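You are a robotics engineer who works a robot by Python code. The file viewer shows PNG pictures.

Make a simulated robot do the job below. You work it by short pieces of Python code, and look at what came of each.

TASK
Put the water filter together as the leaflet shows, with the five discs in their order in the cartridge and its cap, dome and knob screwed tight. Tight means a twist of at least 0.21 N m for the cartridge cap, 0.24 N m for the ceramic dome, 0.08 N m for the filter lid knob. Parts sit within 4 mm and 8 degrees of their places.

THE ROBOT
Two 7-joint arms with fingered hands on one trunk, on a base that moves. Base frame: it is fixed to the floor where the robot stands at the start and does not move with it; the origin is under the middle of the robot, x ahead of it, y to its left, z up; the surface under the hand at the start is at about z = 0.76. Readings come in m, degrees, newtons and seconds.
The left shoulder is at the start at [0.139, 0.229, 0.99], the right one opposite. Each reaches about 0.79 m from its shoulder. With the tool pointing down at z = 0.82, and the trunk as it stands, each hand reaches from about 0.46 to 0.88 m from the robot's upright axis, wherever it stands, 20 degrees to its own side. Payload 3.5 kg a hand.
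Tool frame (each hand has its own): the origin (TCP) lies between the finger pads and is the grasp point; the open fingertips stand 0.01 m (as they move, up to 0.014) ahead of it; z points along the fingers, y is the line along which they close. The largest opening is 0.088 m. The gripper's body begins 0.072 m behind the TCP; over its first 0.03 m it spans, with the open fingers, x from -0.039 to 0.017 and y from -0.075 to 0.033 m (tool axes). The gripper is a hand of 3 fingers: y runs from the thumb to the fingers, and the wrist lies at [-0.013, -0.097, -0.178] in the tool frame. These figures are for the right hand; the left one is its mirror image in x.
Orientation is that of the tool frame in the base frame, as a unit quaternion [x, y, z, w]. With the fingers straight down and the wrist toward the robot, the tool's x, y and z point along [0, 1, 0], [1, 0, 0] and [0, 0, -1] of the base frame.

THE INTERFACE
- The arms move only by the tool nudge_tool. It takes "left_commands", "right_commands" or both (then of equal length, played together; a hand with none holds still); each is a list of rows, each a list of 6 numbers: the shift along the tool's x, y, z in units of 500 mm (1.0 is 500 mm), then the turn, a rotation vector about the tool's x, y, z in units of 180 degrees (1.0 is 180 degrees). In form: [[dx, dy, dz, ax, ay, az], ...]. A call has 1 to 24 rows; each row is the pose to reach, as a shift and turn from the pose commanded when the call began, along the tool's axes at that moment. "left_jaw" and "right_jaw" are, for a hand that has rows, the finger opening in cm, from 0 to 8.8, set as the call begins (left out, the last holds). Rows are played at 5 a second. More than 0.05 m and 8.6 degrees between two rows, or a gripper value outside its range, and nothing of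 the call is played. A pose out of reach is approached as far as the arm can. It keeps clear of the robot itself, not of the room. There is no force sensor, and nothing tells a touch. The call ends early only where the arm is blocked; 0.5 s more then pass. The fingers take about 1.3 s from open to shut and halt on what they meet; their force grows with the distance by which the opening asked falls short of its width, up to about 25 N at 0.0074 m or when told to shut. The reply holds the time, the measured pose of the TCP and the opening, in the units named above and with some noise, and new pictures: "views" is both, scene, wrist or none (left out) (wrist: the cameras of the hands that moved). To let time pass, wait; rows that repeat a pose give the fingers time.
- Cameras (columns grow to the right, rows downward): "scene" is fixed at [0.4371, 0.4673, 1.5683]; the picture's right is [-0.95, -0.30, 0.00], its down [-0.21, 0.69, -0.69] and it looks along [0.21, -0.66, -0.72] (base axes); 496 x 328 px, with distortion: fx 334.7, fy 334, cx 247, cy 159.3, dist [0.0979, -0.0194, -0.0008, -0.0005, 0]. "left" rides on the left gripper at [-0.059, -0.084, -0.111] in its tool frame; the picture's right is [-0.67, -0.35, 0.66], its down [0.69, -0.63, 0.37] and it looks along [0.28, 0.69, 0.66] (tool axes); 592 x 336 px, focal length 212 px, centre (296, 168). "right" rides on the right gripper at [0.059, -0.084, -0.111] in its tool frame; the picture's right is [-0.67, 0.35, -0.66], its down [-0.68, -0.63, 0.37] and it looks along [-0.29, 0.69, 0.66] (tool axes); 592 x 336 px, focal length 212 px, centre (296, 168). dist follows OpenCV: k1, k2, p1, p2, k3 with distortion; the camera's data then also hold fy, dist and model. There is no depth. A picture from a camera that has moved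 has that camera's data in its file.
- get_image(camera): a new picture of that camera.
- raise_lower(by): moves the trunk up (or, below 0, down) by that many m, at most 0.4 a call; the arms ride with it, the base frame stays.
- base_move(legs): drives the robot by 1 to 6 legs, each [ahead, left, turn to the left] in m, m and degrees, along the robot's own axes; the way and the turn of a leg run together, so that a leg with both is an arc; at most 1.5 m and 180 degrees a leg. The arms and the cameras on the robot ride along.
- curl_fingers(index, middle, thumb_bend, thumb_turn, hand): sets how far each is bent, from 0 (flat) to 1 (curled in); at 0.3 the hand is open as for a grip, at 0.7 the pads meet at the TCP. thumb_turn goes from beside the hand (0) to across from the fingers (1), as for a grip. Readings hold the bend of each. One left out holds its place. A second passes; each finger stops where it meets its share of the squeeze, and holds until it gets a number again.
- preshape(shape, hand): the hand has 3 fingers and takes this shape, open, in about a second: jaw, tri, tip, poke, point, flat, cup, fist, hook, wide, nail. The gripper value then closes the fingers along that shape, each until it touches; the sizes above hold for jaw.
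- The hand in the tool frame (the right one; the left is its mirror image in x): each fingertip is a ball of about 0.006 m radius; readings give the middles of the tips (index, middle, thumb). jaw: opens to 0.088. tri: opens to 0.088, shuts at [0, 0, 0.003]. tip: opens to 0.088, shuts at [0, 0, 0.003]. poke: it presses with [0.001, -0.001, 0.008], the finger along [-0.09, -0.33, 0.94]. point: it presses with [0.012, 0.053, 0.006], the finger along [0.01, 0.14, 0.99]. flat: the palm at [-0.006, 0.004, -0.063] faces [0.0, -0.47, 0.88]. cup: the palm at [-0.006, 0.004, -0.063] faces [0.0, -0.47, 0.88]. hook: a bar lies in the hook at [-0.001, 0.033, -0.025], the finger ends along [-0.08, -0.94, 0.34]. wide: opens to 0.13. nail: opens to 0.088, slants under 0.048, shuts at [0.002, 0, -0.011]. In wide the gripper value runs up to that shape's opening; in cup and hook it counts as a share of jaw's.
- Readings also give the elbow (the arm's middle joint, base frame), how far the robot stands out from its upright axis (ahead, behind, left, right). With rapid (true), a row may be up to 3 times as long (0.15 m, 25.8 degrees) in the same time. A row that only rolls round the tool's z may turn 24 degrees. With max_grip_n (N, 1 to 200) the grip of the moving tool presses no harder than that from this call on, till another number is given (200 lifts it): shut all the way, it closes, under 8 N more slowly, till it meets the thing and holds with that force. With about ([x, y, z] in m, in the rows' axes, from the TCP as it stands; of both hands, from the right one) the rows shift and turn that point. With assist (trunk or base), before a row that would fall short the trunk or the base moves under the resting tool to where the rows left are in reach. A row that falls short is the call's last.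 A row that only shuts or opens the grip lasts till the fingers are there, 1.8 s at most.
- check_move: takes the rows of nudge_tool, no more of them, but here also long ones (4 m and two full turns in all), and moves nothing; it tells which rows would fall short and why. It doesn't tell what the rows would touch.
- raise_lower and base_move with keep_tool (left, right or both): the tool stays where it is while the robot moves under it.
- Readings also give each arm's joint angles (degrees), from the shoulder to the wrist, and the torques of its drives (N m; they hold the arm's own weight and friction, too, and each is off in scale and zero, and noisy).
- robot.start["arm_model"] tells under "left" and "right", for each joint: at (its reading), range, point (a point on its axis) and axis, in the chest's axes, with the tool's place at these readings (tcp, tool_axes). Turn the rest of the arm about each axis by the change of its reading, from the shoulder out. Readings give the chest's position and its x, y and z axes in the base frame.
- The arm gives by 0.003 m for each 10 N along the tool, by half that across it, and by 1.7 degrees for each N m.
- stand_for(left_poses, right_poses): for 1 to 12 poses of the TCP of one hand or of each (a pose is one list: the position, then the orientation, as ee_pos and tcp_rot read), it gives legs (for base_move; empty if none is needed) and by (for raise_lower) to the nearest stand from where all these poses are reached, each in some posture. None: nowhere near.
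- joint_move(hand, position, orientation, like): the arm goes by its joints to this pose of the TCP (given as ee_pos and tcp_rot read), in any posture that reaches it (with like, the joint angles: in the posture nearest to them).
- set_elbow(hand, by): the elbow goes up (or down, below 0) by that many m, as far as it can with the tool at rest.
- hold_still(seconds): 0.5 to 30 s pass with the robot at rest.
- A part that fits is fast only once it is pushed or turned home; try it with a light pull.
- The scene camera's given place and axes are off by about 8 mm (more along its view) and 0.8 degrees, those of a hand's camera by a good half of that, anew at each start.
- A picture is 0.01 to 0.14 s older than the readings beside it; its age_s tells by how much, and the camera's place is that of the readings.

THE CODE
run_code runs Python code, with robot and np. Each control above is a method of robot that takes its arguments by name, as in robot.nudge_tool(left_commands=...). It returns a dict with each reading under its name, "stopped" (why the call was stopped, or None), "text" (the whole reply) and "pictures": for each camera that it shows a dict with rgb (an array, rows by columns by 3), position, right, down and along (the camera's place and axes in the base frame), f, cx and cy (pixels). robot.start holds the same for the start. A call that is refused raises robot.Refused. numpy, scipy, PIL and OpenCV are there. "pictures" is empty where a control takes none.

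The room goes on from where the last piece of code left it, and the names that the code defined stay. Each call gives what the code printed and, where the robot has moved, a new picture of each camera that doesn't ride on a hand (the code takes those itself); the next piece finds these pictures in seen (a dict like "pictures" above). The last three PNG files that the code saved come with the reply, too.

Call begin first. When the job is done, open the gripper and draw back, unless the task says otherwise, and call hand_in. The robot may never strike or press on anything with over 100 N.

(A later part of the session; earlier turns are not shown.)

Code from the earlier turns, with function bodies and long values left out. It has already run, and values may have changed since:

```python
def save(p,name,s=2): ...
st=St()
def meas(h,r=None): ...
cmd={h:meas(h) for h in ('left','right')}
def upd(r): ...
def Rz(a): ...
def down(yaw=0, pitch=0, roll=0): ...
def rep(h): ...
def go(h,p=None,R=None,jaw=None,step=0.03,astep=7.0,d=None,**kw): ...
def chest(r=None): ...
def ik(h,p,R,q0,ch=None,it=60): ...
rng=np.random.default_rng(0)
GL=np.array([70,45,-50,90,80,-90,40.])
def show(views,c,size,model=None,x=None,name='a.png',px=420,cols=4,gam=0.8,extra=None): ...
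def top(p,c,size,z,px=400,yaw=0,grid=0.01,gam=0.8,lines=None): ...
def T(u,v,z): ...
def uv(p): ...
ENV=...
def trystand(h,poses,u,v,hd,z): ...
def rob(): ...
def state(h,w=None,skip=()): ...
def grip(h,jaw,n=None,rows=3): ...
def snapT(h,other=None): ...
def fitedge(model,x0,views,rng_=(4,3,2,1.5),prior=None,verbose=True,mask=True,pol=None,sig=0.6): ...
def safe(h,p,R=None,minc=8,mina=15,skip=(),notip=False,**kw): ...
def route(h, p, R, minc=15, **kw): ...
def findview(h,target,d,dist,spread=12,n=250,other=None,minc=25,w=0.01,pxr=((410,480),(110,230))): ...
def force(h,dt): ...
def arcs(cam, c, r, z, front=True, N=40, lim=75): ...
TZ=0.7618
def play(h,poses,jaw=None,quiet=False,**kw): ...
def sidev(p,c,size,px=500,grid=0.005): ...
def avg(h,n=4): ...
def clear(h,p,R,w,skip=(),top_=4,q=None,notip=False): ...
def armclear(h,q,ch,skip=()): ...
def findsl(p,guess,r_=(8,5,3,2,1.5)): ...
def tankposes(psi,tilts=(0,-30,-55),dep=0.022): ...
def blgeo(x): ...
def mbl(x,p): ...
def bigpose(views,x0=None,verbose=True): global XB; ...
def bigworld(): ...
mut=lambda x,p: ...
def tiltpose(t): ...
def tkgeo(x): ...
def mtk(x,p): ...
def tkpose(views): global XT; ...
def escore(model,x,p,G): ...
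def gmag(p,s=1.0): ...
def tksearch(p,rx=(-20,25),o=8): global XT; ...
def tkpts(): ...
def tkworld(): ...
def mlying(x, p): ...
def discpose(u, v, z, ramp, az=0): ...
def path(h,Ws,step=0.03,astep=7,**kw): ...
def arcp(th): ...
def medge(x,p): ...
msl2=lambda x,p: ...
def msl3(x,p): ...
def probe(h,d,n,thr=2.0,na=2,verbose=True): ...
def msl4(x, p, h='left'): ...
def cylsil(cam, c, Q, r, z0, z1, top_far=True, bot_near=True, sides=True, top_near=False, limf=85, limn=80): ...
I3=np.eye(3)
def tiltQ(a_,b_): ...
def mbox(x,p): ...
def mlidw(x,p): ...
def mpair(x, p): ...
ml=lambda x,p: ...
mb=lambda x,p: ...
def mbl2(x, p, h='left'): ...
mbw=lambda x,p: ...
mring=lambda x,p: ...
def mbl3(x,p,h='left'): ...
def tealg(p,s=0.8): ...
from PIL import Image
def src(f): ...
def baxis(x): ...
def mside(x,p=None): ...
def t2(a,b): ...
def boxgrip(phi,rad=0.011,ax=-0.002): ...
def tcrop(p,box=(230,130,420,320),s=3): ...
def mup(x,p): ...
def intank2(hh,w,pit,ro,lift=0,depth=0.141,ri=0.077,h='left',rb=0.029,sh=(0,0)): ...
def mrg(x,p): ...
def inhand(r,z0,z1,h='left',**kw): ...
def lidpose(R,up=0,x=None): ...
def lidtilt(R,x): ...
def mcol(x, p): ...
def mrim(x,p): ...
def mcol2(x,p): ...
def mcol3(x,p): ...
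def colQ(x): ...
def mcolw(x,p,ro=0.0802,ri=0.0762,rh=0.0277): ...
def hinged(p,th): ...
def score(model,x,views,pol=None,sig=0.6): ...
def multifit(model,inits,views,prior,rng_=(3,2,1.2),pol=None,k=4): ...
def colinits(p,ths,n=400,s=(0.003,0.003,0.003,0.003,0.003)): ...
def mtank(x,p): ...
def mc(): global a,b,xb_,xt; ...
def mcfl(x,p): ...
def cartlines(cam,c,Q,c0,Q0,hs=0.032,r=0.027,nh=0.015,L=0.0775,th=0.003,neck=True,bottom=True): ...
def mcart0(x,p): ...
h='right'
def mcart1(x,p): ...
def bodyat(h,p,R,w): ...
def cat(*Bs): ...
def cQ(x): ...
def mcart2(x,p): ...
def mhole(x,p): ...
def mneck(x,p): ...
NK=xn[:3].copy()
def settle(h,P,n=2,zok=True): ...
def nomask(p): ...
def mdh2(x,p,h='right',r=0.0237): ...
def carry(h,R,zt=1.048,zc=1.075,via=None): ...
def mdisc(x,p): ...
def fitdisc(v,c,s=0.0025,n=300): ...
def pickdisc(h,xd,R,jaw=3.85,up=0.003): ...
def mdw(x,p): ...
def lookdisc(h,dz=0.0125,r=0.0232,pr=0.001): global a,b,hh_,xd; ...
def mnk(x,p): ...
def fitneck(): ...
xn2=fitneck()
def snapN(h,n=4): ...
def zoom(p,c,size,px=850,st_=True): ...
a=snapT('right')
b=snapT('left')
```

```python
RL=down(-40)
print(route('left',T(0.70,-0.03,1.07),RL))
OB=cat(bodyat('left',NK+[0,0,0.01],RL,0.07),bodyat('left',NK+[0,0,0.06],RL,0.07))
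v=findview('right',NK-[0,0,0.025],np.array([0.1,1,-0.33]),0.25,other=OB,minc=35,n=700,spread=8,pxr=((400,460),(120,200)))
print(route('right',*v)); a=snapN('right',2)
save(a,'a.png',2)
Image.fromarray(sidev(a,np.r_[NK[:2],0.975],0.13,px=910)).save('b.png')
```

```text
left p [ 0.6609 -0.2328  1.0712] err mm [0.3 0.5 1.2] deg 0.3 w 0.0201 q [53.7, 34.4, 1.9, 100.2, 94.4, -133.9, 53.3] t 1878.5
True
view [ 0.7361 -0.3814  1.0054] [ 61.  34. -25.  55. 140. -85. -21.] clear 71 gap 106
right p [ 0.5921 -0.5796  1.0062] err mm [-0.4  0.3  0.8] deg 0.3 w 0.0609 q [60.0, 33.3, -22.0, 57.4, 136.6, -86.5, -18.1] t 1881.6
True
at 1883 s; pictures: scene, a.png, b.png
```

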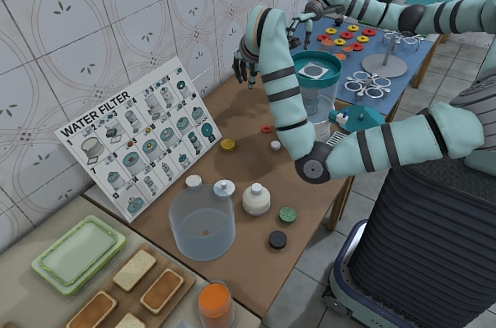

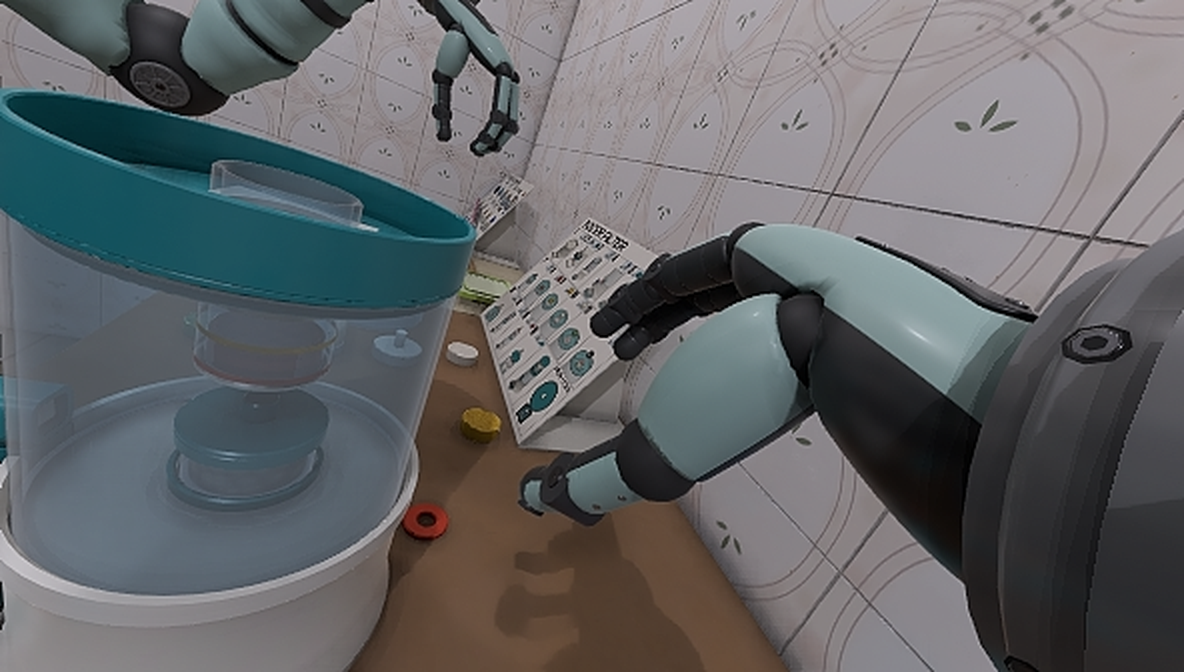

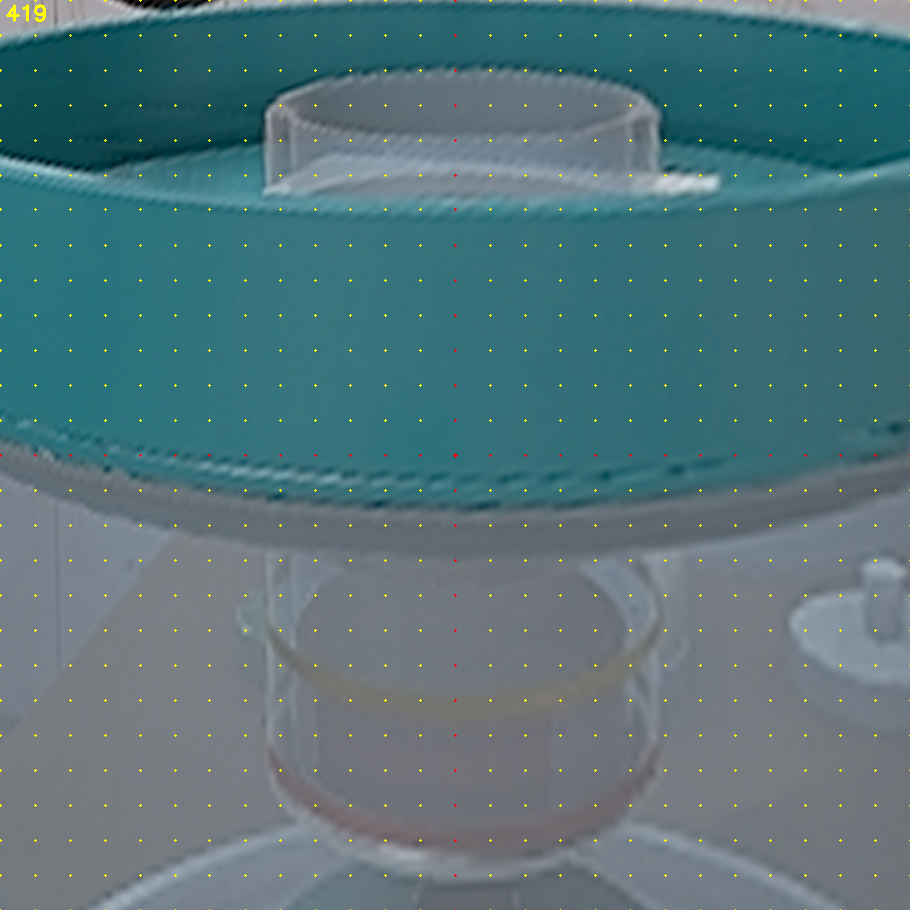

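```python
h='left'
DISC={'yellow':np.array([0.7495,-0.2932]),'white':np.array([0.7973,-0.1123]),'green':np.array([0.4985,-0.0723]),'black':np.array([0.5076,0.008])}
ENV['cap']=('cyl',np.array([0.6984,-0.111]),0.033,TZ,0.795); ENV['knob']=('cyl',np.array([0.5932,-0.3276]),0.015,TZ,0.783)
for k,c in DISC.items(): ENV[k]=('cyl',c,0.0237,TZ,0.777)
def scan(h,c,z,w,skip,yaws,pit=0):
    for yaw in yaws:
        R=down(yaw,pit); p=np.r_[c[:2],z]; q,e=ik(h,p,R,GL.copy(),chest(),60)
        print('  ',yaw,clear(h,p,R,w,skip=('table',)+skip,top_=2),'e %.3f'%e,q.round().astype(int),armclear(h,q,chest()))
for k,c in DISC.items():
    print(k,uv(np.r_[c,0])); scan(h,c,0.772,0.06,(k,),(-100,-80,-60,-40,-20,0))
```

```text
yellow [ 0.8025 -0.0613  0.    ]
   -100 [(22, 'leaflet', 'tip'), (99, 'cap', 'cam')] e 0.051 [ 70  21 -39   8 118 -81 -76] (134, 'domek')
   -80 [(12, 'leaflet', 'tip'), (109, 'cap', 'thumb')] e 0.024 [ 72  19 -33   2 110 -69 -68] (131, 'lower')
   -60 [(5, 'leaflet', 'tip'), (109, 'cap', 'flange')] e 0.000 [ 62  26 -39  27  97 -55 -36] (116, 'domek')
   -40 [(1, 'leaflet', 'tip'), (94, 'stand', 'cam')] e 0.000 [ 57  31 -46  46  74 -48   7] (108, 'domek')
   -20 [(1, 'leaflet', 'tip'), (67, 'stand', 'cam')] e 0.000 [ 56  31 -48  53  53 -53  47] (113, 'domek')
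   0 [(2, 'leaflet', 'tip'), (59, 'stand', 'cam')] e 0.000 [ 58  28 -50  52  44 -65  77] (89, 'lower')
white [0.7953 0.1257 0.    ]
   -100 [(2, 'upper', 'cam'), (28, 'leaflet', 'tip')] e 0.084 [ 62  37 -27  17 116 -95 -78] (71, 'upper')
   -80 [(3, 'upper', 'cam'), (19, 'leaflet', 'tip')] e 0.052 [ 63  37 -47  10 133 -75 -76] (56, 'upper')
   -60 [(12, 'leaflet', 'tip'), (23, 'upper', 'cam')] e 0.035 [ 66  33 -28   2 113 -67 -66] (52, 'upper')
   -40 [(8, 'leaflet', 'tip'), (21, 'upper', 'flange')] e 0.003 [ 62  35 -34  11 106 -52 -45] (49, 'upper')
   -20 [(9, 'leaflet', 'tip'), (22, 'cap', 'thumb')] e 0.000 [ 53  43 -40  39  78 -44   7] (49, 'upper')
   0 [(10, 'leaflet', 'tip'), (18, 'cap', 'thumb')] e 0.000 [ 52  43 -43  46  56 -50  49] (60, 'upper')
green [0.4979 0.0766 0.    ]
   -100 [(13, 'black', 'thumb'), (36, 'dome', 'palm')] e 0.000 [ 14  74 -34  98 126 -63 -64] (110, 'upper')
   -80 [(16, 'black', 'thumb'), (27, 'dome', 'finger')] e 0.000 [  9  79 -36 105 115 -42 -49] (137, 'upper')
   -60 [(12, 'dome', 'finger'), (25, 'black', 'thumb')] e 0.000 [ 11  84 -44 112  84 -23 -12] (163, 'upper')
   -40 [(2, 'dome', 'finger'), (28, 'domek', 'finger')] e 0.000 [  3  81 -37 118  44 -31  44] (169, 'black')
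   -20 [(1, 'dome', 'finger'), (27, 'domek', 'finger')] e 0.000 [  3  78 -38 123  29 -50  81] (172, 'table')
   0 [(2, 'dome', 'finger'), (28, 'domek', 'finger')] e 0.000 [  9  76 -45 126  30 -72 109] (169, 'table')
black [0.4831 0.1561 0.    ]
   -100 [(9, 'green', 'finger'), (46, 'dome', 'finger')] e 0.000 [  8  77 -28  87 138 -71 -77] (89, 'orange')
   -80 [(10, 'green', 'finger'), (37, 'dome', 'finger')] e 0.000 [  0  81 -26  94 133 -50 -68] (106, 'orange')
   -60 [(18, 'green', 'finger'), (35, 'dome', 'finger')] e 0.000 [ -3  87 -31 102 124 -26 -54] (130, 'orange')
   -40 [(32, 'green', 'finger'), (36, 'dome', 'finger')] e 0.000 [  0  92 -41 110  57 -10  24] (157, 'orange')
   -20 [(41, 'dome', 'finger'), (45, 'green', 'tip')] e 0.000 [ -8  87 -30 116  27 -30  74] (182, 'table')
   0 [(52, 'dome', 'finger'), (54, 'green', 'tip')] e 0.000 [ -2  86 -37 120  25 -51 104] (180, 'table')
at 1883 s; pictures: none, as the robot has not moved
```

```python
YAW={'yellow':-62,'white':-58,'green':-85,'black':-55}
for vb,zb in ((-0.17,1.17),(-0.12,1.17),(-0.15,1.14)):
    trystand('left',[(np.r_[DISC[k],0.772],down(YAW[k])) for k in DISC]+[(NK+[0,0,0.05],RL),(NK+[0,0,0.01],RL)],0.138,vb,-17.9,zb)
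    trystand('right',[cmd['right']],0.138,vb,-17.9,zb)
```

```text
(0.138, -0.17, -17.9, 1.17)  | ok  [ 66  18 -43  28  90 -51 -26] (109, 'domek') | ok  [ 60  33 -34  26 103 -60 -42] (46, 'upper') | ok  [ 13  66 -35 114  92 -52 -24] (121, 'upper') | ok  [ -6  73 -22 118  70 -37   5] (125, 'orange') | ok  [  82   15  -44   96   86 -126   98] (150, 'lower') | ok  [  77   14  -46   97   80 -122   96] (122, 'lower')
(0.138, -0.17, -17.9, 1.17)  | ok  [  63   41  -24   44  152 -100  -23] (147, 'pole')
(0.138, -0.12, -17.9, 1.17)  | ok  [ 71   9 -42  16  89 -48 -29] (117, 'domek') | ok  [ 58  32 -37  36  96 -56 -31] (46, 'upper') | ok  [ 19  62 -41 117  82 -54 -11] (113, 'orange') | ok  [ -1  68 -27 123  59 -46  19] (118, 'orange') | ok  [  83    4  -40   86   79 -127   95] (148, 'lower') | ok  [  78    4  -44   87   73 -122   93] (122, 'lower')
(0.138, -0.12, -17.9, 1.17)  | ok  [  67   43  -24   31  158 -111  -25] (149, 'lower')
(0.138, -0.15, -17.9, 1.14)  | ok  [ 65  23 -45  45  84 -56  -9] (92, 'domek') | ok  [ 57  40 -37  48  98 -61 -24] (43, 'upper') | ok  [ 16  70 -35 122  89 -53 -14] (117, 'orange') | ok  [ -6  78 -20 126  65 -40  16] (120, 'orange') | ok  [  92   16  -46   93   92 -125  102] (153, 'lower') | ok  [  86   15  -48   95   86 -122  100] (123, 'lower')
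(0.138, -0.15, -17.9, 1.14)  | ok  [  64   46  -23   49  155 -101  -19] (140, 'pole')
at 1883 s; pictures: none, as the robot has not moved
```

```python
pr0=cmd['right']
r=upd(robot.base_move(legs=[[0,0.09,0]],keep_tool='right')); print(r['stopped'],np.round(rob(),3))
r=upd(robot.raise_lower(by=-0.022,keep_tool='both')); print(r['stopped'],r['chest position'])
for k in cmd: cmd[k]=meas(k); rep(k); state(k)
c=DISC['yellow']; R_=down(YAW['yellow'])
print(safe(h,np.r_[c+[-0.01,0],1.0],R_,jaw=5.8)); print(safe(h,np.r_[c+[-0.003,0],0.84],R_)); b=snapT(h)
xd=fitdisc(b,c)
show([b],xd,0.12,mdisc,xd,name='a.png',px=700,extra=[np.array([T(0.845,-0.1,TZ),T(0.845,0.1,TZ)])])
Image.fromarray(top(b,np.r_[xd[:2],0],0.16,TZ,px=800,yaw=-17)).save('b.png'); print(uv(xd))
```

```text
None [  0.142  -0.18  -17.9  ]
None [0.0944, -0.2169, 1.1528]
left p [ 0.6886 -0.147   1.072 ] err mm [0. 0. 0.] deg 0.0 w 0.0201 q [57.0, 37.8, 0.9, 101.3, 99.8, -136.4, 58.2] t 1886.3
clear [(211, 'upper', 'tip'), (239, 'domek', 'tip'), (245, 'lower', 'tip'), (251, 'cfloor', 'tip')] arm (139, 'upper') elbow [0.4494 0.1935 1.0302] chest z 1.1528
right p [ 0.5893 -0.5792  1.0069] err mm [0. 0. 0.] deg 0.0 w 0.0609 q [60.1, 41.9, -17.5, 54.7, 146.3, -98.7, -16.0] t 1886.3
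clear [(66, 'lower', 'tip'), (70, 'cfloor', 'tip'), (122, 'neck', 'tip'), (135, 'stand', 'tip')] arm (124, 'pole') elbow [ 0.4463 -0.5664  1.0488] chest z 1.1528
left p [ 0.7413 -0.2909  0.9999] err mm [ 1.8  2.3 -0.1] deg 0.3 w 0.0591 q [68.0, 18.6, -3.1, 68.4, 76.4, -110.8, 14.7] t 1889.1
True
left p [ 0.7466 -0.2914  0.8392] err mm [ 0.1  1.8 -0.8] deg 0.3 w 0.0591 q [57.1, 14.9, -6.8, 57.4, 63.8, -84.1, -6.7] t 1890.9
True
best [ 0.7481 -0.294   0.7765] [0.0786 0.0785 0.0785 0.0786 0.0786]
[ 0.8014 -0.0625  0.7765]
at 1891 s; pictures: scene, a.png, b.png
```

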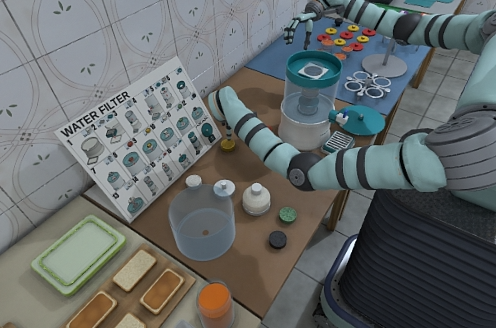

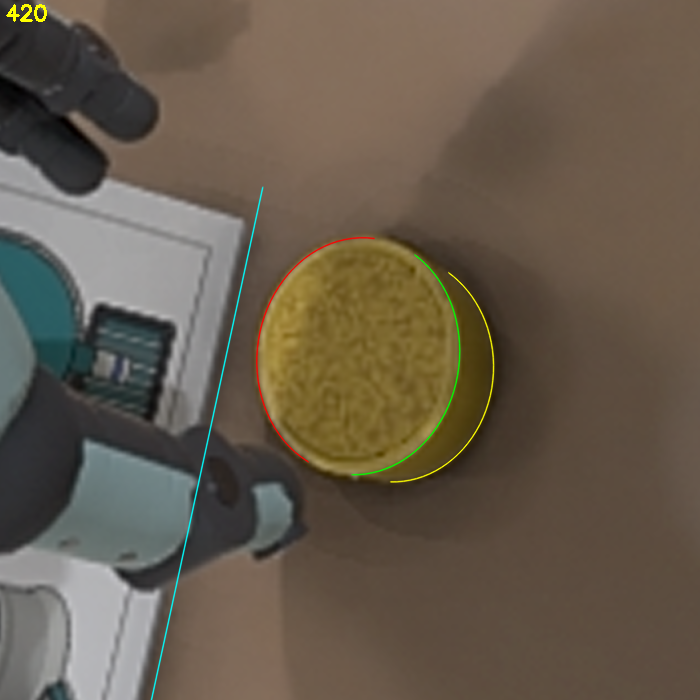

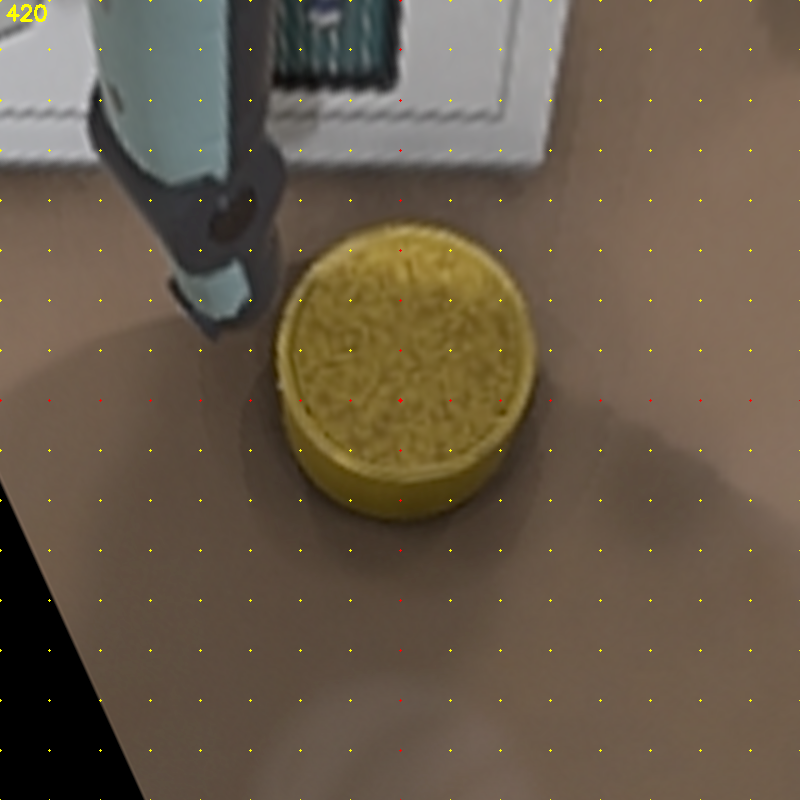

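```python
def pickdisc(h,xd,R,jaw=3.85,up=0.003,name=None):
    ENV.pop(name,None)
    assert safe(h,np.r_[xd[:2],0.805],R,step=0.02,jaw=5.8)
    v=snapT(h); xd=fitdisc(v,xd,0.0012,150); im0=show([v],xd,0.07,mdisc,xd,name=None,px=600)
    go(h,np.r_[xd[:2],0.786],R,step=0.01,quiet=True)
    e=settle(h,np.r_[xd[:2],0.786]); go(h,d=e*0.8+[0,0,-0.0115],step=0.006,quiet=True)
    grip(h,5.3)
    p0,t0,_=avg(h,2)
    for i in range(7):
        go(h,d=[0,0,-0.0012],quiet=True); p,t,w=avg(h,1); F=force(h,t-t0); print('   ',p.round(4),F.round(1))
        if F[2]<-1.3: break
    fz=-F[2]; go(h,d=[0,0,fz*0.0003+up],quiet=True); print('grip z',avg(h,2)[0])
    grip(h,4.6); grip(h,jaw)
    v0=snapT(h); go(h,d=[0,0,0.008],step=0.004,quiet=True)
    P,R_=cmd[h]; play(h,[(P+[0,0,z],R_) for z in (0.02,0.02,0,0,0.02,0.02,0,0)],quiet=True); upd(robot.hold_still(seconds=1.5)); v2=snapT(h); print(st.r[h+'_grip_width'],st.r[h+'_fingertips'])
    bx=(200,150,350,300) if h=='right' else (242,150,392,300)
    Image.fromarray(np.hstack([im0]+[tcrop(x,bx,4) for x in (v0,v2)])).save('a.png'); return v0,v2
vs=pickdisc(h,xd,R_,name='yellow')
```

```text
left p [ 0.7485 -0.2939  0.806 ] err mm [0.4 0.1 1. ] deg 0.3 w 0.0591 q [56.8, 13.7, -7.5, 51.2, 62.0, -77.1, -12.7] t 1892.2
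best [ 0.7497 -0.2929  0.7766] [0.0758 0.0758 0.0758 0.0757 0.0756]
  off [-0.7 -1.1  0.8]
left p [ 0.7495 -0.2934  0.7738] err mm [ 0.3  0.3 -1.3] deg 0.3 w 0.0499 q [57.3, 12.7, -7.8, 44.4, 61.0, -70.5, -18.8] t 1896.5
   tips [[-0.0067, 0.032, 0.0027], [0.0067, 0.0322, 0.0032], [0.0001, -0.032, 0.0016]] bend [0.46, 0.46, 0.49, 0.99]
    [ 0.7503 -0.2934  0.7728] [-0.  -0.1 -0.2]
    [ 0.7505 -0.2939  0.7724] [-0.4  0.4  0.6]
    [ 0.7516 -0.2927  0.771 ] [-0.1 -0.1 -0.4]
    [ 0.7508 -0.293   0.7707] [-0.4  0.1  0.2]
    [ 0.7511 -0.2932  0.7703] [-0.2  0.6 -2.9]
grip z [ 0.7497 -0.2932  0.7723]
left p [ 0.7497 -0.2932  0.7723] err mm [ 0.5  0.5 -0.7] deg 0.3 w 0.0459 q [57.4, 12.6, -7.8, 43.7, 60.9, -69.9, -19.3] t 1905.2
   tips [[-0.0067, 0.0288, 0.0027], [0.0071, 0.0291, 0.0036], [-0.0004, -0.0301, 0.0017]] bend [0.49, 0.49, 0.49, 1.0]
left p [ 0.7497 -0.2931  0.7721] err mm [ 0.5  0.6 -0.9] deg 0.3 w 0.0405 q [57.4, 12.6, -7.8, 43.7, 60.9, -69.9, -19.3] t 1906.7
   tips [[-0.0075, 0.0265, 0.0029], [0.0074, 0.0259, 0.0035], [0.0006, -0.027, 0.0023]] bend [0.51, 0.52, 0.52, 1.0]
0.0404 [[-0.008, 0.0268, 0.0037], [0.0068, 0.026, 0.0025], [0.0002, -0.028, 0.0016]]
at 1912 s; pictures: scene, a.png
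```

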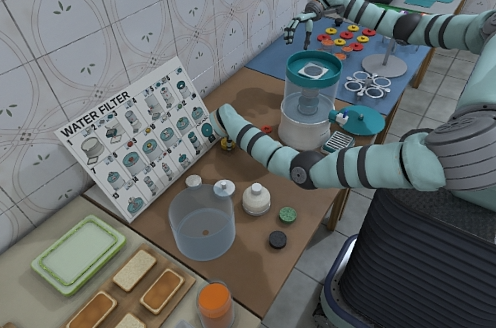

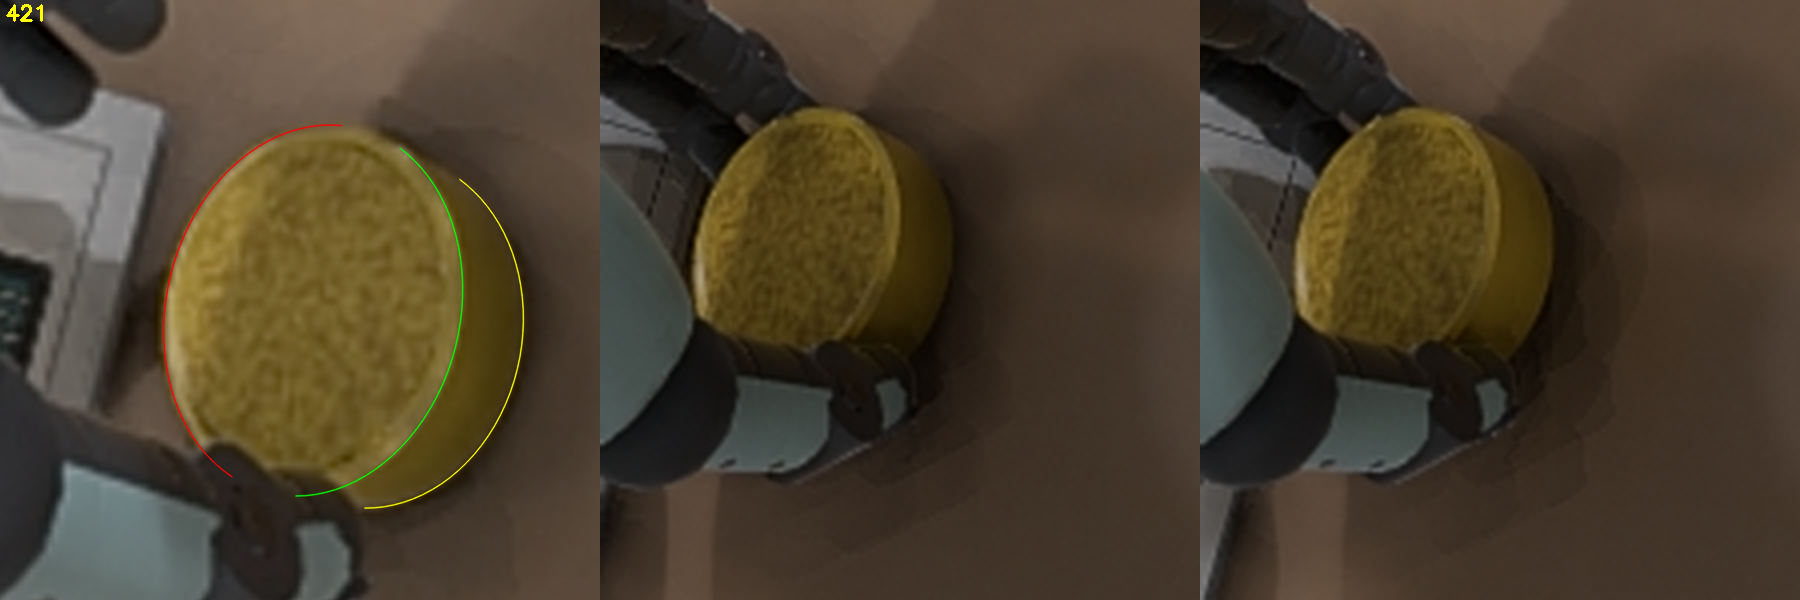

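```python
ok=carry(h,RL,via=[-0.03,0.0],zt=1.041,zc=1.07); print(st.r['left_grip_width'])
def mnk(x,p):
    cam=p['position']; c=np.r_[x[:2],x[2]-0.016]
    if p['h']=='right': return cylsil(cam,np.r_[x[:2],0],I3,0.0272,x[2]-0.010,x[2],top_far=False,bot_near=False)+[arcs(cam,x[:2],0.0802,x[2]+0.0055,front=True,lim=60)][:0]
    L=[arcs(cam,x[:2],0.0271,x[2]-0.016,front=True,lim=60)]; t=np.linspace(-0.9,0.9,14)
    for k in (1,2,3):
        n=Rz(-22.2+90*k)@np.array([1,0,0.]); e=np.cross([0,0,1.],n); L.append(c+0.033*(n[None]+t[:,None]*e[None]))
    return L
def mdw(x,p):
    Q=colQ(x); return cylsil(p['position'],np.array(x[:3]),Q,0.0235,0,0.0148,top_far=p['h']!=hh_,top_near=True,sides=p['h']==hh_,limn=55 if p['h']!=hh_ else 70,limf=55)
def lookdisc(h,dz=0.0105):
    global a,b,xd,hh_,xn2
    hh_=h; a=snapT('right'); b=snapT('left'); P_=meas(h)[0]
    xd=multifit(mdw,[np.r_[P_-[0,0,dz],0,0]+rng.normal(size=5)*0.0013 for i in range(400)],[a,b],[0.003,0.003,0.003,0.005,0.005],k=6,rng_=(1.5,1))
    xn2=fitedge(mnk,NK,[a,b],rng_=(1.5,1),prior=[0.003,0.003,0.0005])
    print('to neck',((xd[:3]-xn2)*1000).round(1),'to tcp',((xd[:3]-P_)*1000).round(1))
    im=show([a,b],NK+[0,0,0.008],0.075,lambda x,p:mdw(xd,p)+mnk(xn2,p),None,name=None,px=700)
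    Image.fromarray(np.vstack([im,show([a,b],NK+[0,0,0.008],0.075,name=None,px=700)])).save('a.png')
lookdisc(h)
```

```text
[(25, 'leaflet', 'tip'), (31, 'lower', 'tip'), (24, 'cfloor', 'tip')] [np.float64(0.26), np.float64(0.116), np.float64(0.106)]
left p [ 0.5157 -0.4313  1.0413] err mm [0.7 0.9 0.3] deg 0.3 w 0.04 q [76.7, 12.7, -39.2, 101.3, 85.2, -133.8, 99.9] t 1917.3
0.04
best [ 0.5136 -0.4328  1.0314  0.0002  0.0008] [0.0796 0.0794 0.0796 0.0791 0.0791 0.0794]
fit [ 0.5148 -0.4324  1.0247] [(23, 0.13), (72, 0.16)]
to neck [-1.2 -0.4  6.7] to tcp [ -2.2  -1.6 -10. ]
at 1918 s; pictures: scene, a.png
```

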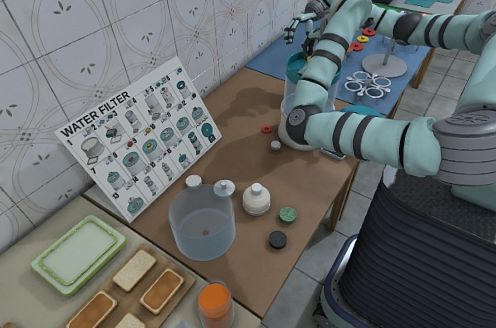

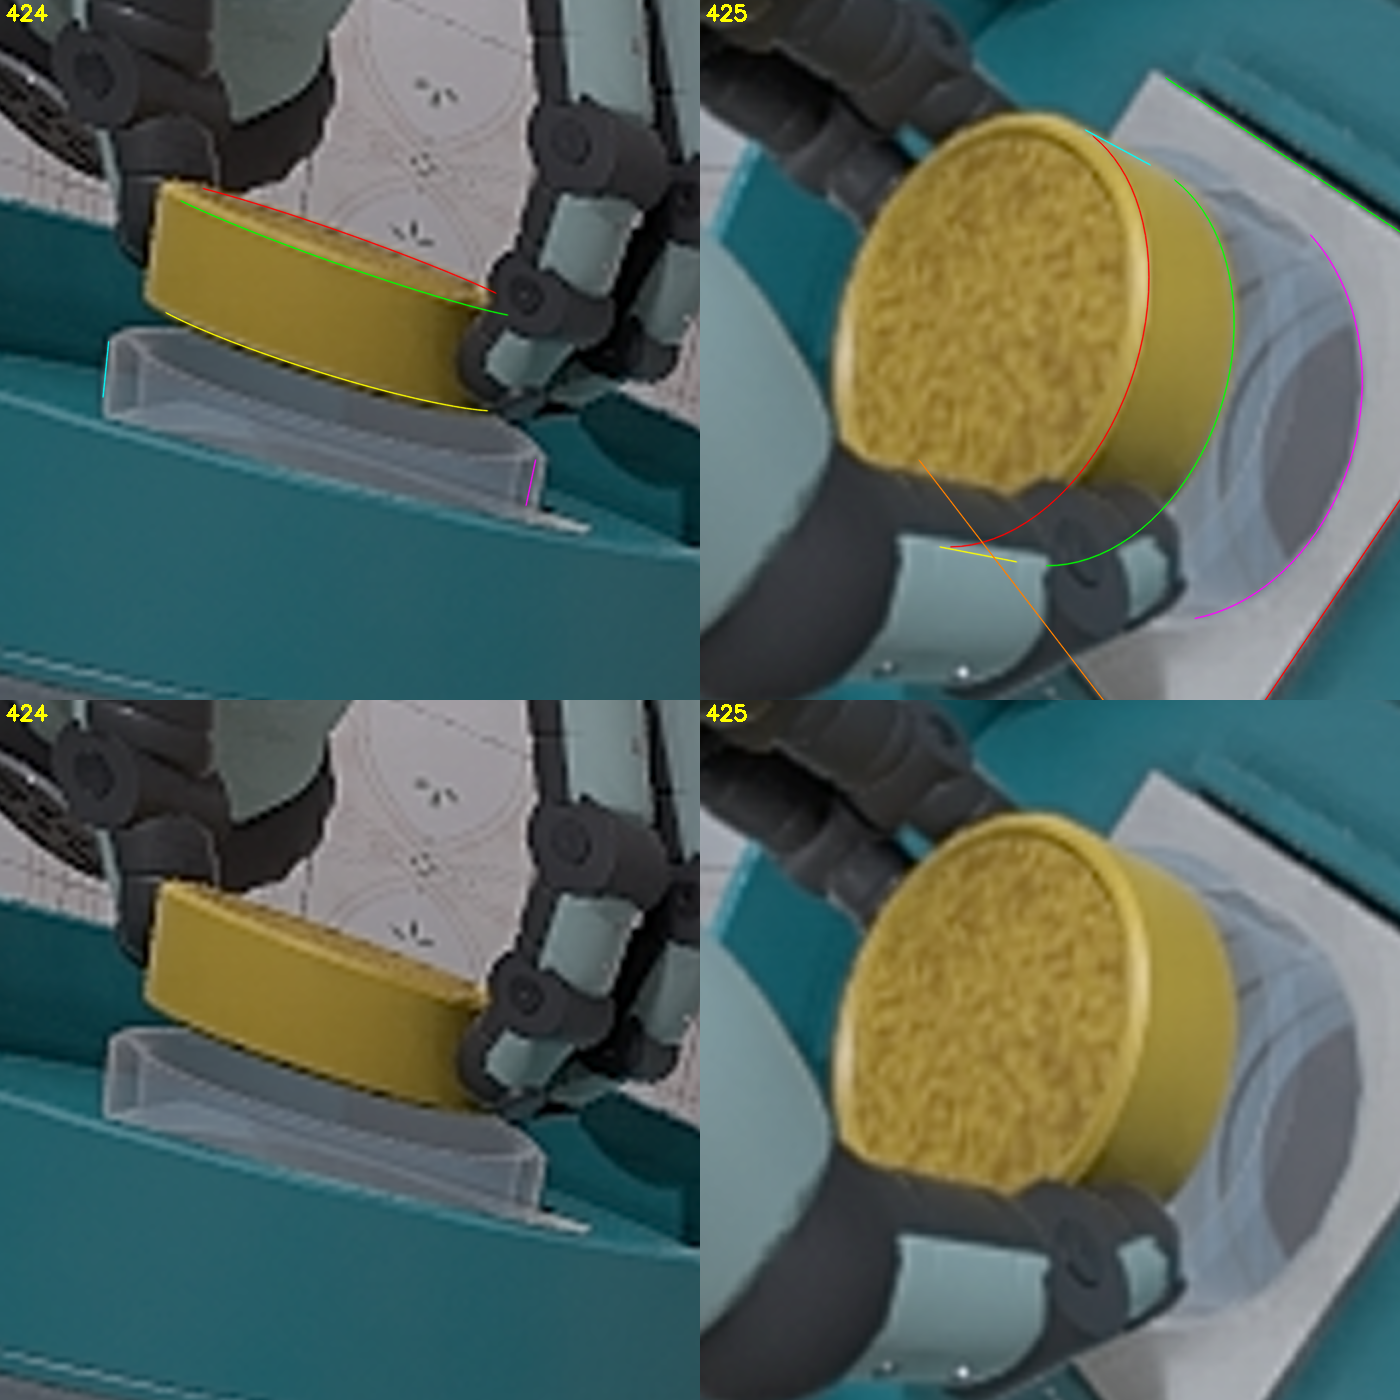

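```python
def mdw(x,p):
    Q=colQ(x); L=cylsil(p['position'],np.array(x[:3]),Q,0.0235,0,0.0148,top_far=p['h']!=hh_,top_near=True,sides=True,limn=55 if p['h']!=hh_ else 70,limf=55)
    if p['h']!=hh_: L=L[:-1]+[L[-2]]
    return L
def mnk(x,p):
    cam=p['position']; c=np.r_[x[:2],x[2]-0.016]
    if p['h']=='right': return 2*cylsil(cam,np.r_[x[:2],0],I3,0.0275,x[2]-0.010,x[2],top_far=False,bot_near=False)
    L=[arcs(cam,x[:2],0.0271,x[2]-0.016,front=True,lim=60)]; t=np.linspace(-0.9,0.9,14)
    for k in (2,3):
        n=Rz(-22.2+90*k)@np.array([1,0,0.]); e=np.cross([0,0,1.],n); L.append(c+0.033*(n[None]+t[:,None]*e[None]))
    return L
go(h,d=[0.0003,0.0003,-0.0045]); lookdisc(h)
```

```text
left p [ 0.5152 -0.4314  1.0375] err mm [-0.1  0.5  1. ] deg 0.3 w 0.04 q [76.1, 12.7, -39.3, 101.5, 84.4, -133.3, 99.3] t 1918.7
best [ 0.5138 -0.4315  1.0276  0.0002  0.0006] [0.0795 0.0796 0.0796 0.0794 0.0795 0.0796]
fit [ 0.5151 -0.4321  1.0243] [(28, 0.19), (68, 0.14)]
to neck [-1.4  0.7  3.2] to tcp [-1.2  0.  -9.9]
at 1920 s; pictures: scene, a.png
```

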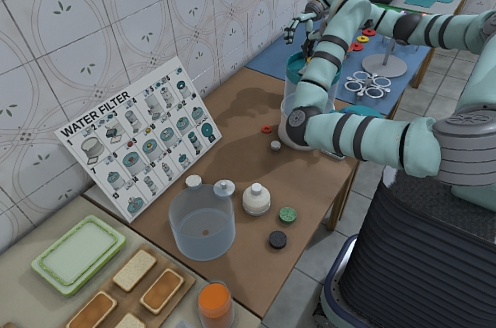

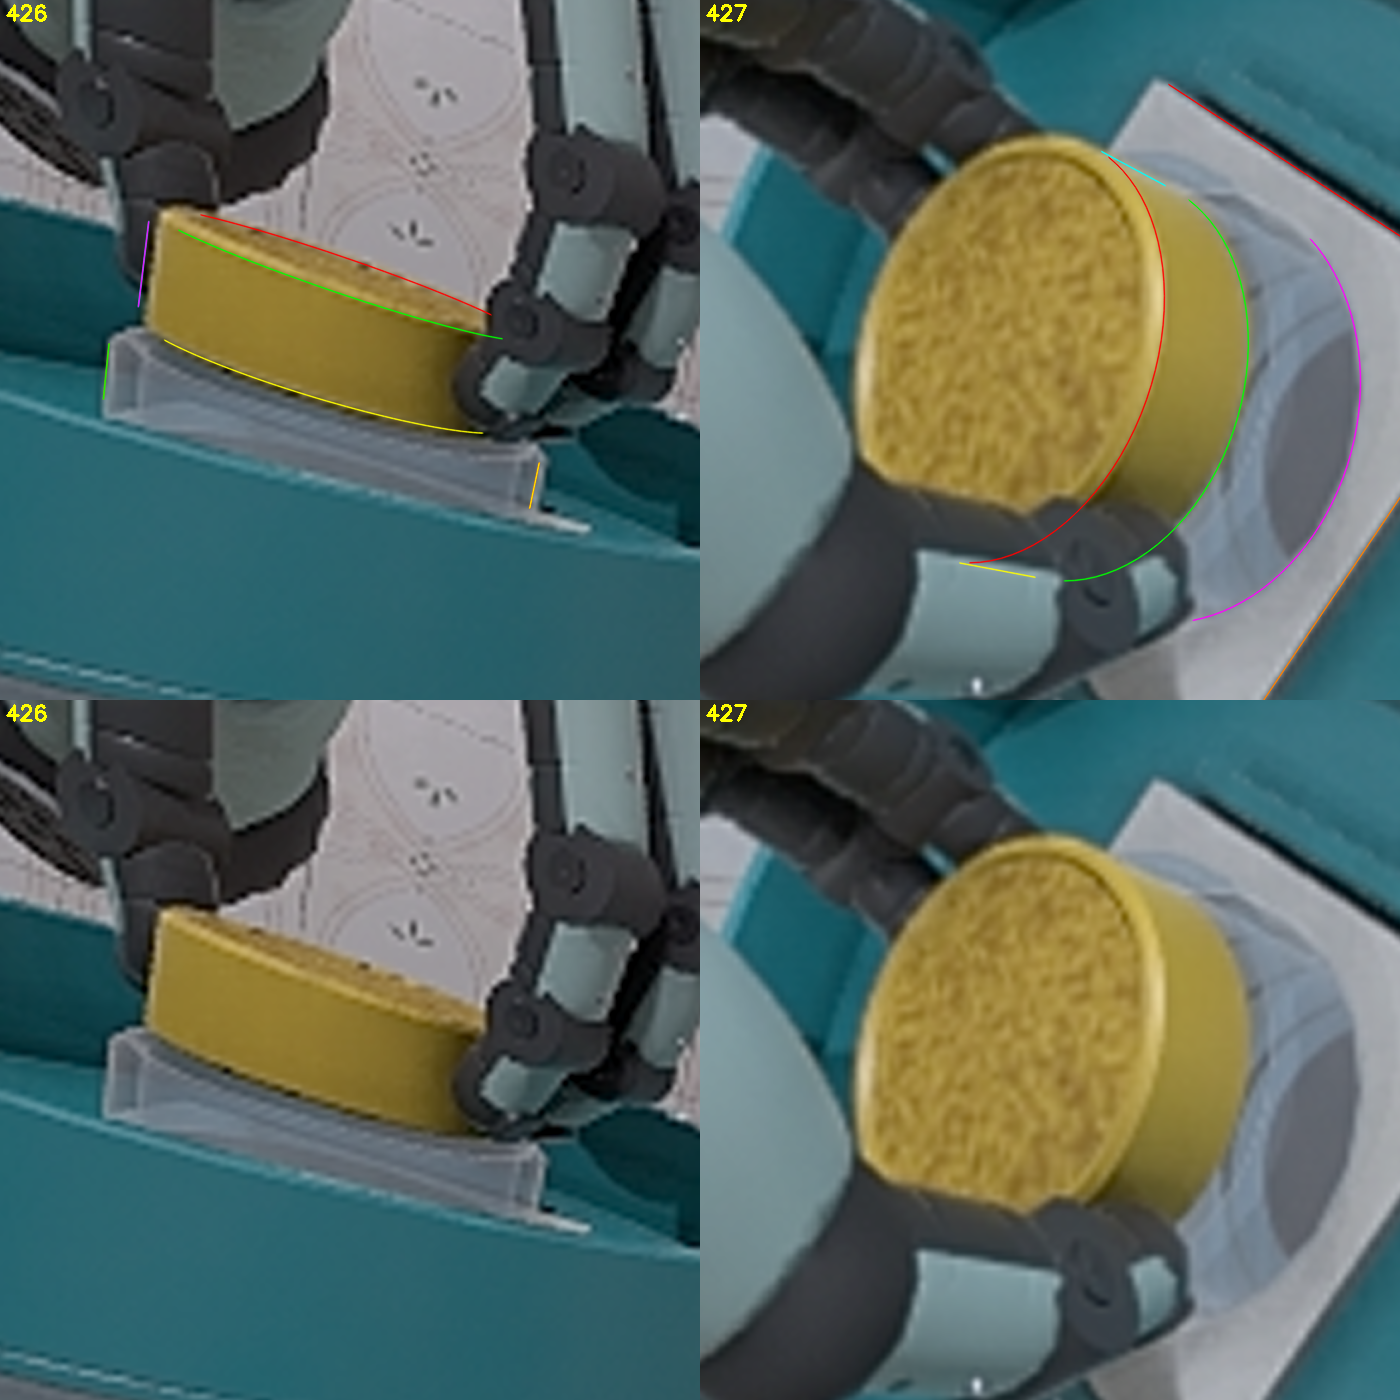

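```python
go(h,d=[0.0004,-0.0008,-0.0012])
probe(h,[0,0,-0.001],6,thr=1.2,na=1)
a=snapN('right',2); b=snapN('left',2); show([a,b],NK+[0,0,0.005],0.065,name='b.png',px=850)
```

```text
left p [ 0.5169 -0.4319  1.0357] err mm [1.2 0.8 0.4] deg 0.3 w 0.0403 q [75.9, 12.6, -39.4, 101.2, 83.9, -132.8, 98.8] t 1920.2
  p [ 0.5156 -0.4306  1.034 ] lag -0.7 F [-0.5 -0.2 -1.2] w 0.0404
at 1924 s; pictures: scene, b.png
```

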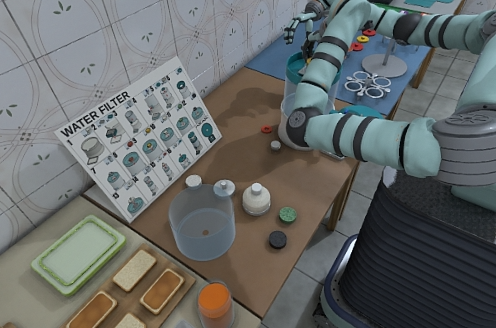

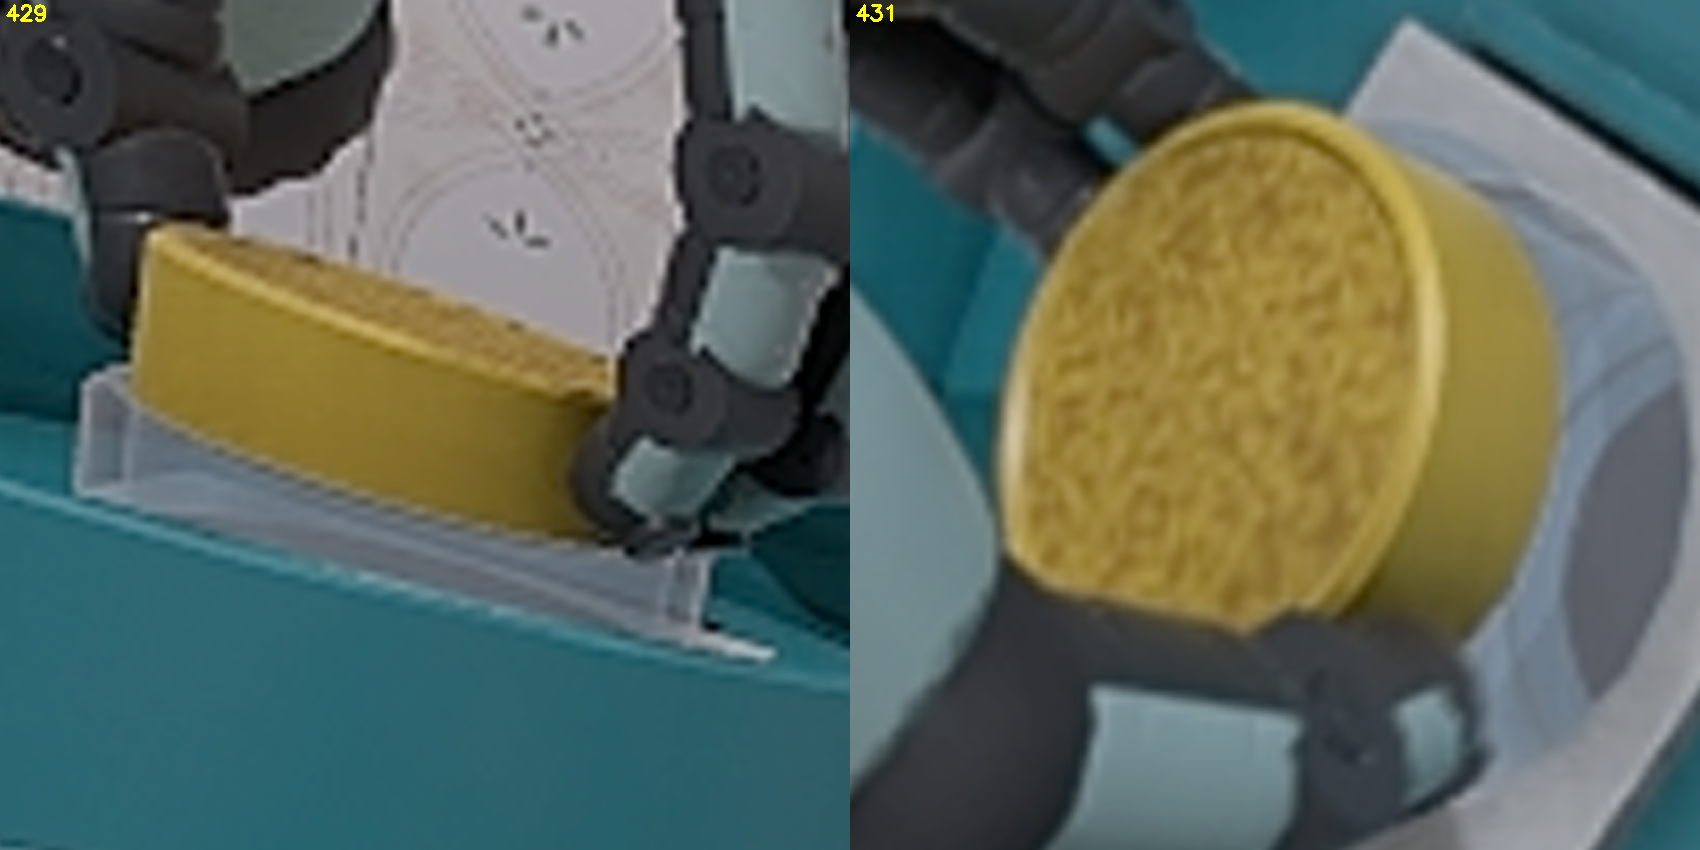

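```python
go(h,d=[0.0005,-0.0002,0.0002]); 
def dropdisc(h):
    grip(h,6.0); go(h,d=[0,0,0.04],step=0.012)
    a=snapN('right',2); b=snapT('left')
    Image.fromarray(np.hstack([sidev(a,np.r_[NK[:2],0.975],0.13,px=780),show([b],NK-[0,0,0.02],0.10,name=None,px=780)])).save('b.png')
dropdisc(h)
```

```text
left p [ 0.5153 -0.4322  1.035 ] err mm [-0.9  0.7  0.5] deg 0.3 w 0.0403 q [75.8, 12.5, -39.5, 101.2, 83.6, -132.6, 98.7] t 1924.6
left p [ 0.516  -0.4327  1.0331] err mm [-0.2  0.2 -1.4] deg 0.3 w 0.0588 q [75.6, 12.6, -39.5, 101.2, 83.5, -132.5, 98.6] t 1926.2
   tips [[-0.0073, 0.0361, 0.0035], [0.0069, 0.0356, 0.0036], [0.0001, -0.0363, 0.0027]] bend [0.43, 0.43, 0.44, 1.0]
left p [ 0.5174 -0.4327  1.0748] err mm [1.2 0.2 0.3] deg 0.3 w 0.0591 q [81.8, 13.9, -37.9, 99.7, 91.4, -136.2, 102.4] t 1927.4
at 1929 s; pictures: scene, b.png
```

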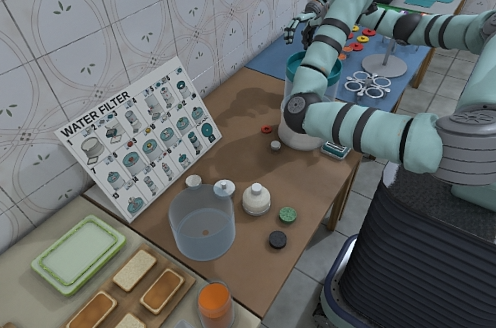

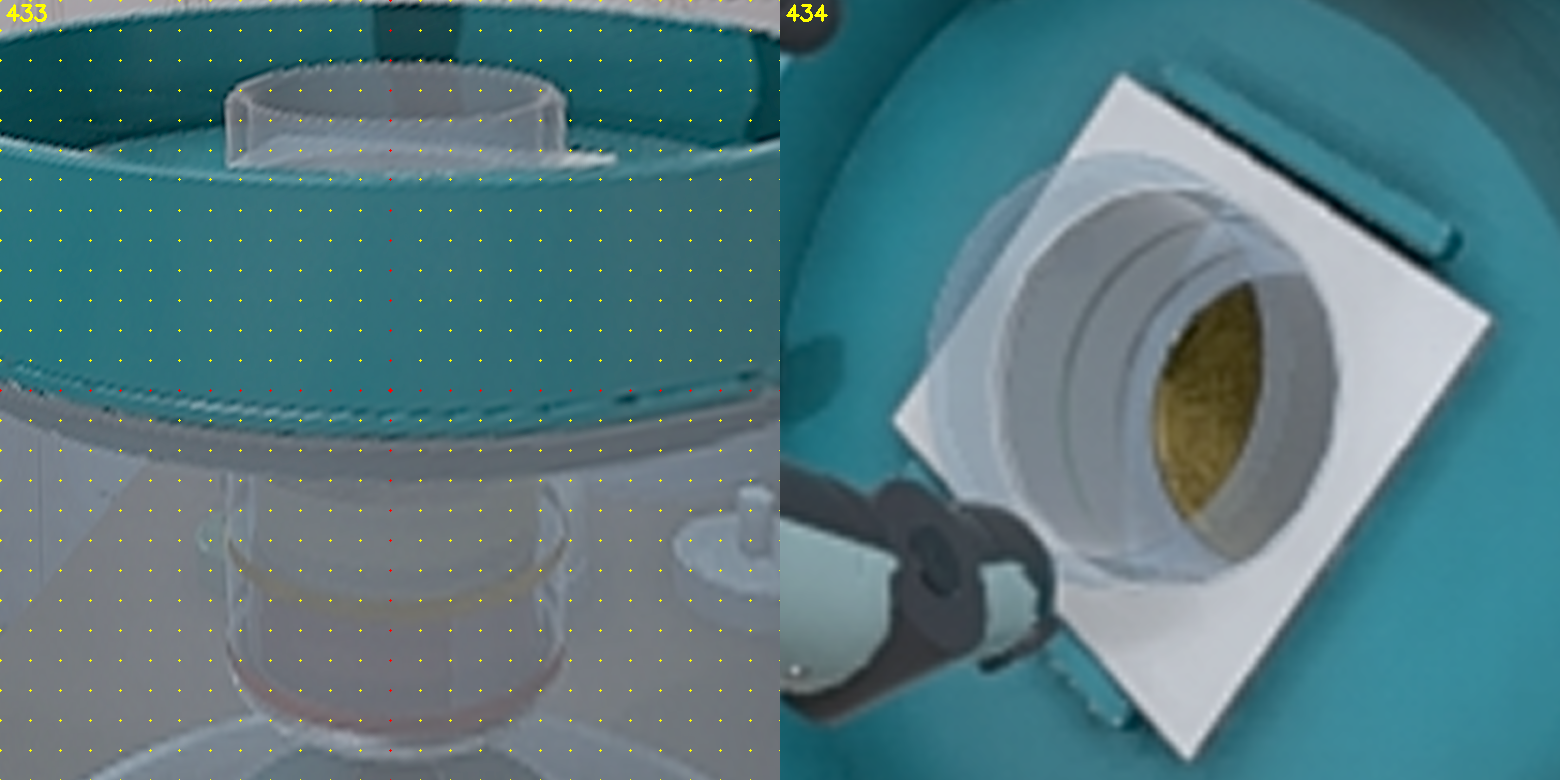

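```python
def gotodisc(k):
    c=DISC[k]; R_=down(YAW[k])
    assert route(h,np.r_[c+[-0.012,0],1.03],R_,jaw=5.8)
    assert safe(h,np.r_[c+[-0.003,0],0.85],R_); v=snapT(h); xd=fitdisc(v,c)
    print(clear(h,np.r_[xd[:2],0.772],R_,0.058,skip=('table',k),top_=3))
    show([v],xd,0.16,mdisc,xd,name='b.png',px=700); return xd,R_
xd,R_=gotodisc('white')
```

```text
left p [ 0.7859 -0.1116  1.0287] err mm [ 0.6  0.7 -1.3] deg 0.4 w 0.0581 q [64.0, 38.2, 4.0, 66.4, 93.2, -117.4, 8.0] t 1932.8
left p [ 0.7967 -0.1122  0.8494] err mm [ 2.4  0.1 -0.6] deg 0.4 w 0.0577 q [52.5, 30.3, 3.4, 54.9, 77.2, -90.3, -18.7] t 1934.6
best [ 0.7963 -0.1126  0.7759] [0.0797 0.0798 0.0797 0.0797 0.0797]
[(13, 'leaflet', 'tip'), (24, 'upper', 'flange'), (43, 'cap', 'thumb')]
at 1935 s; pictures: scene, b.png
```

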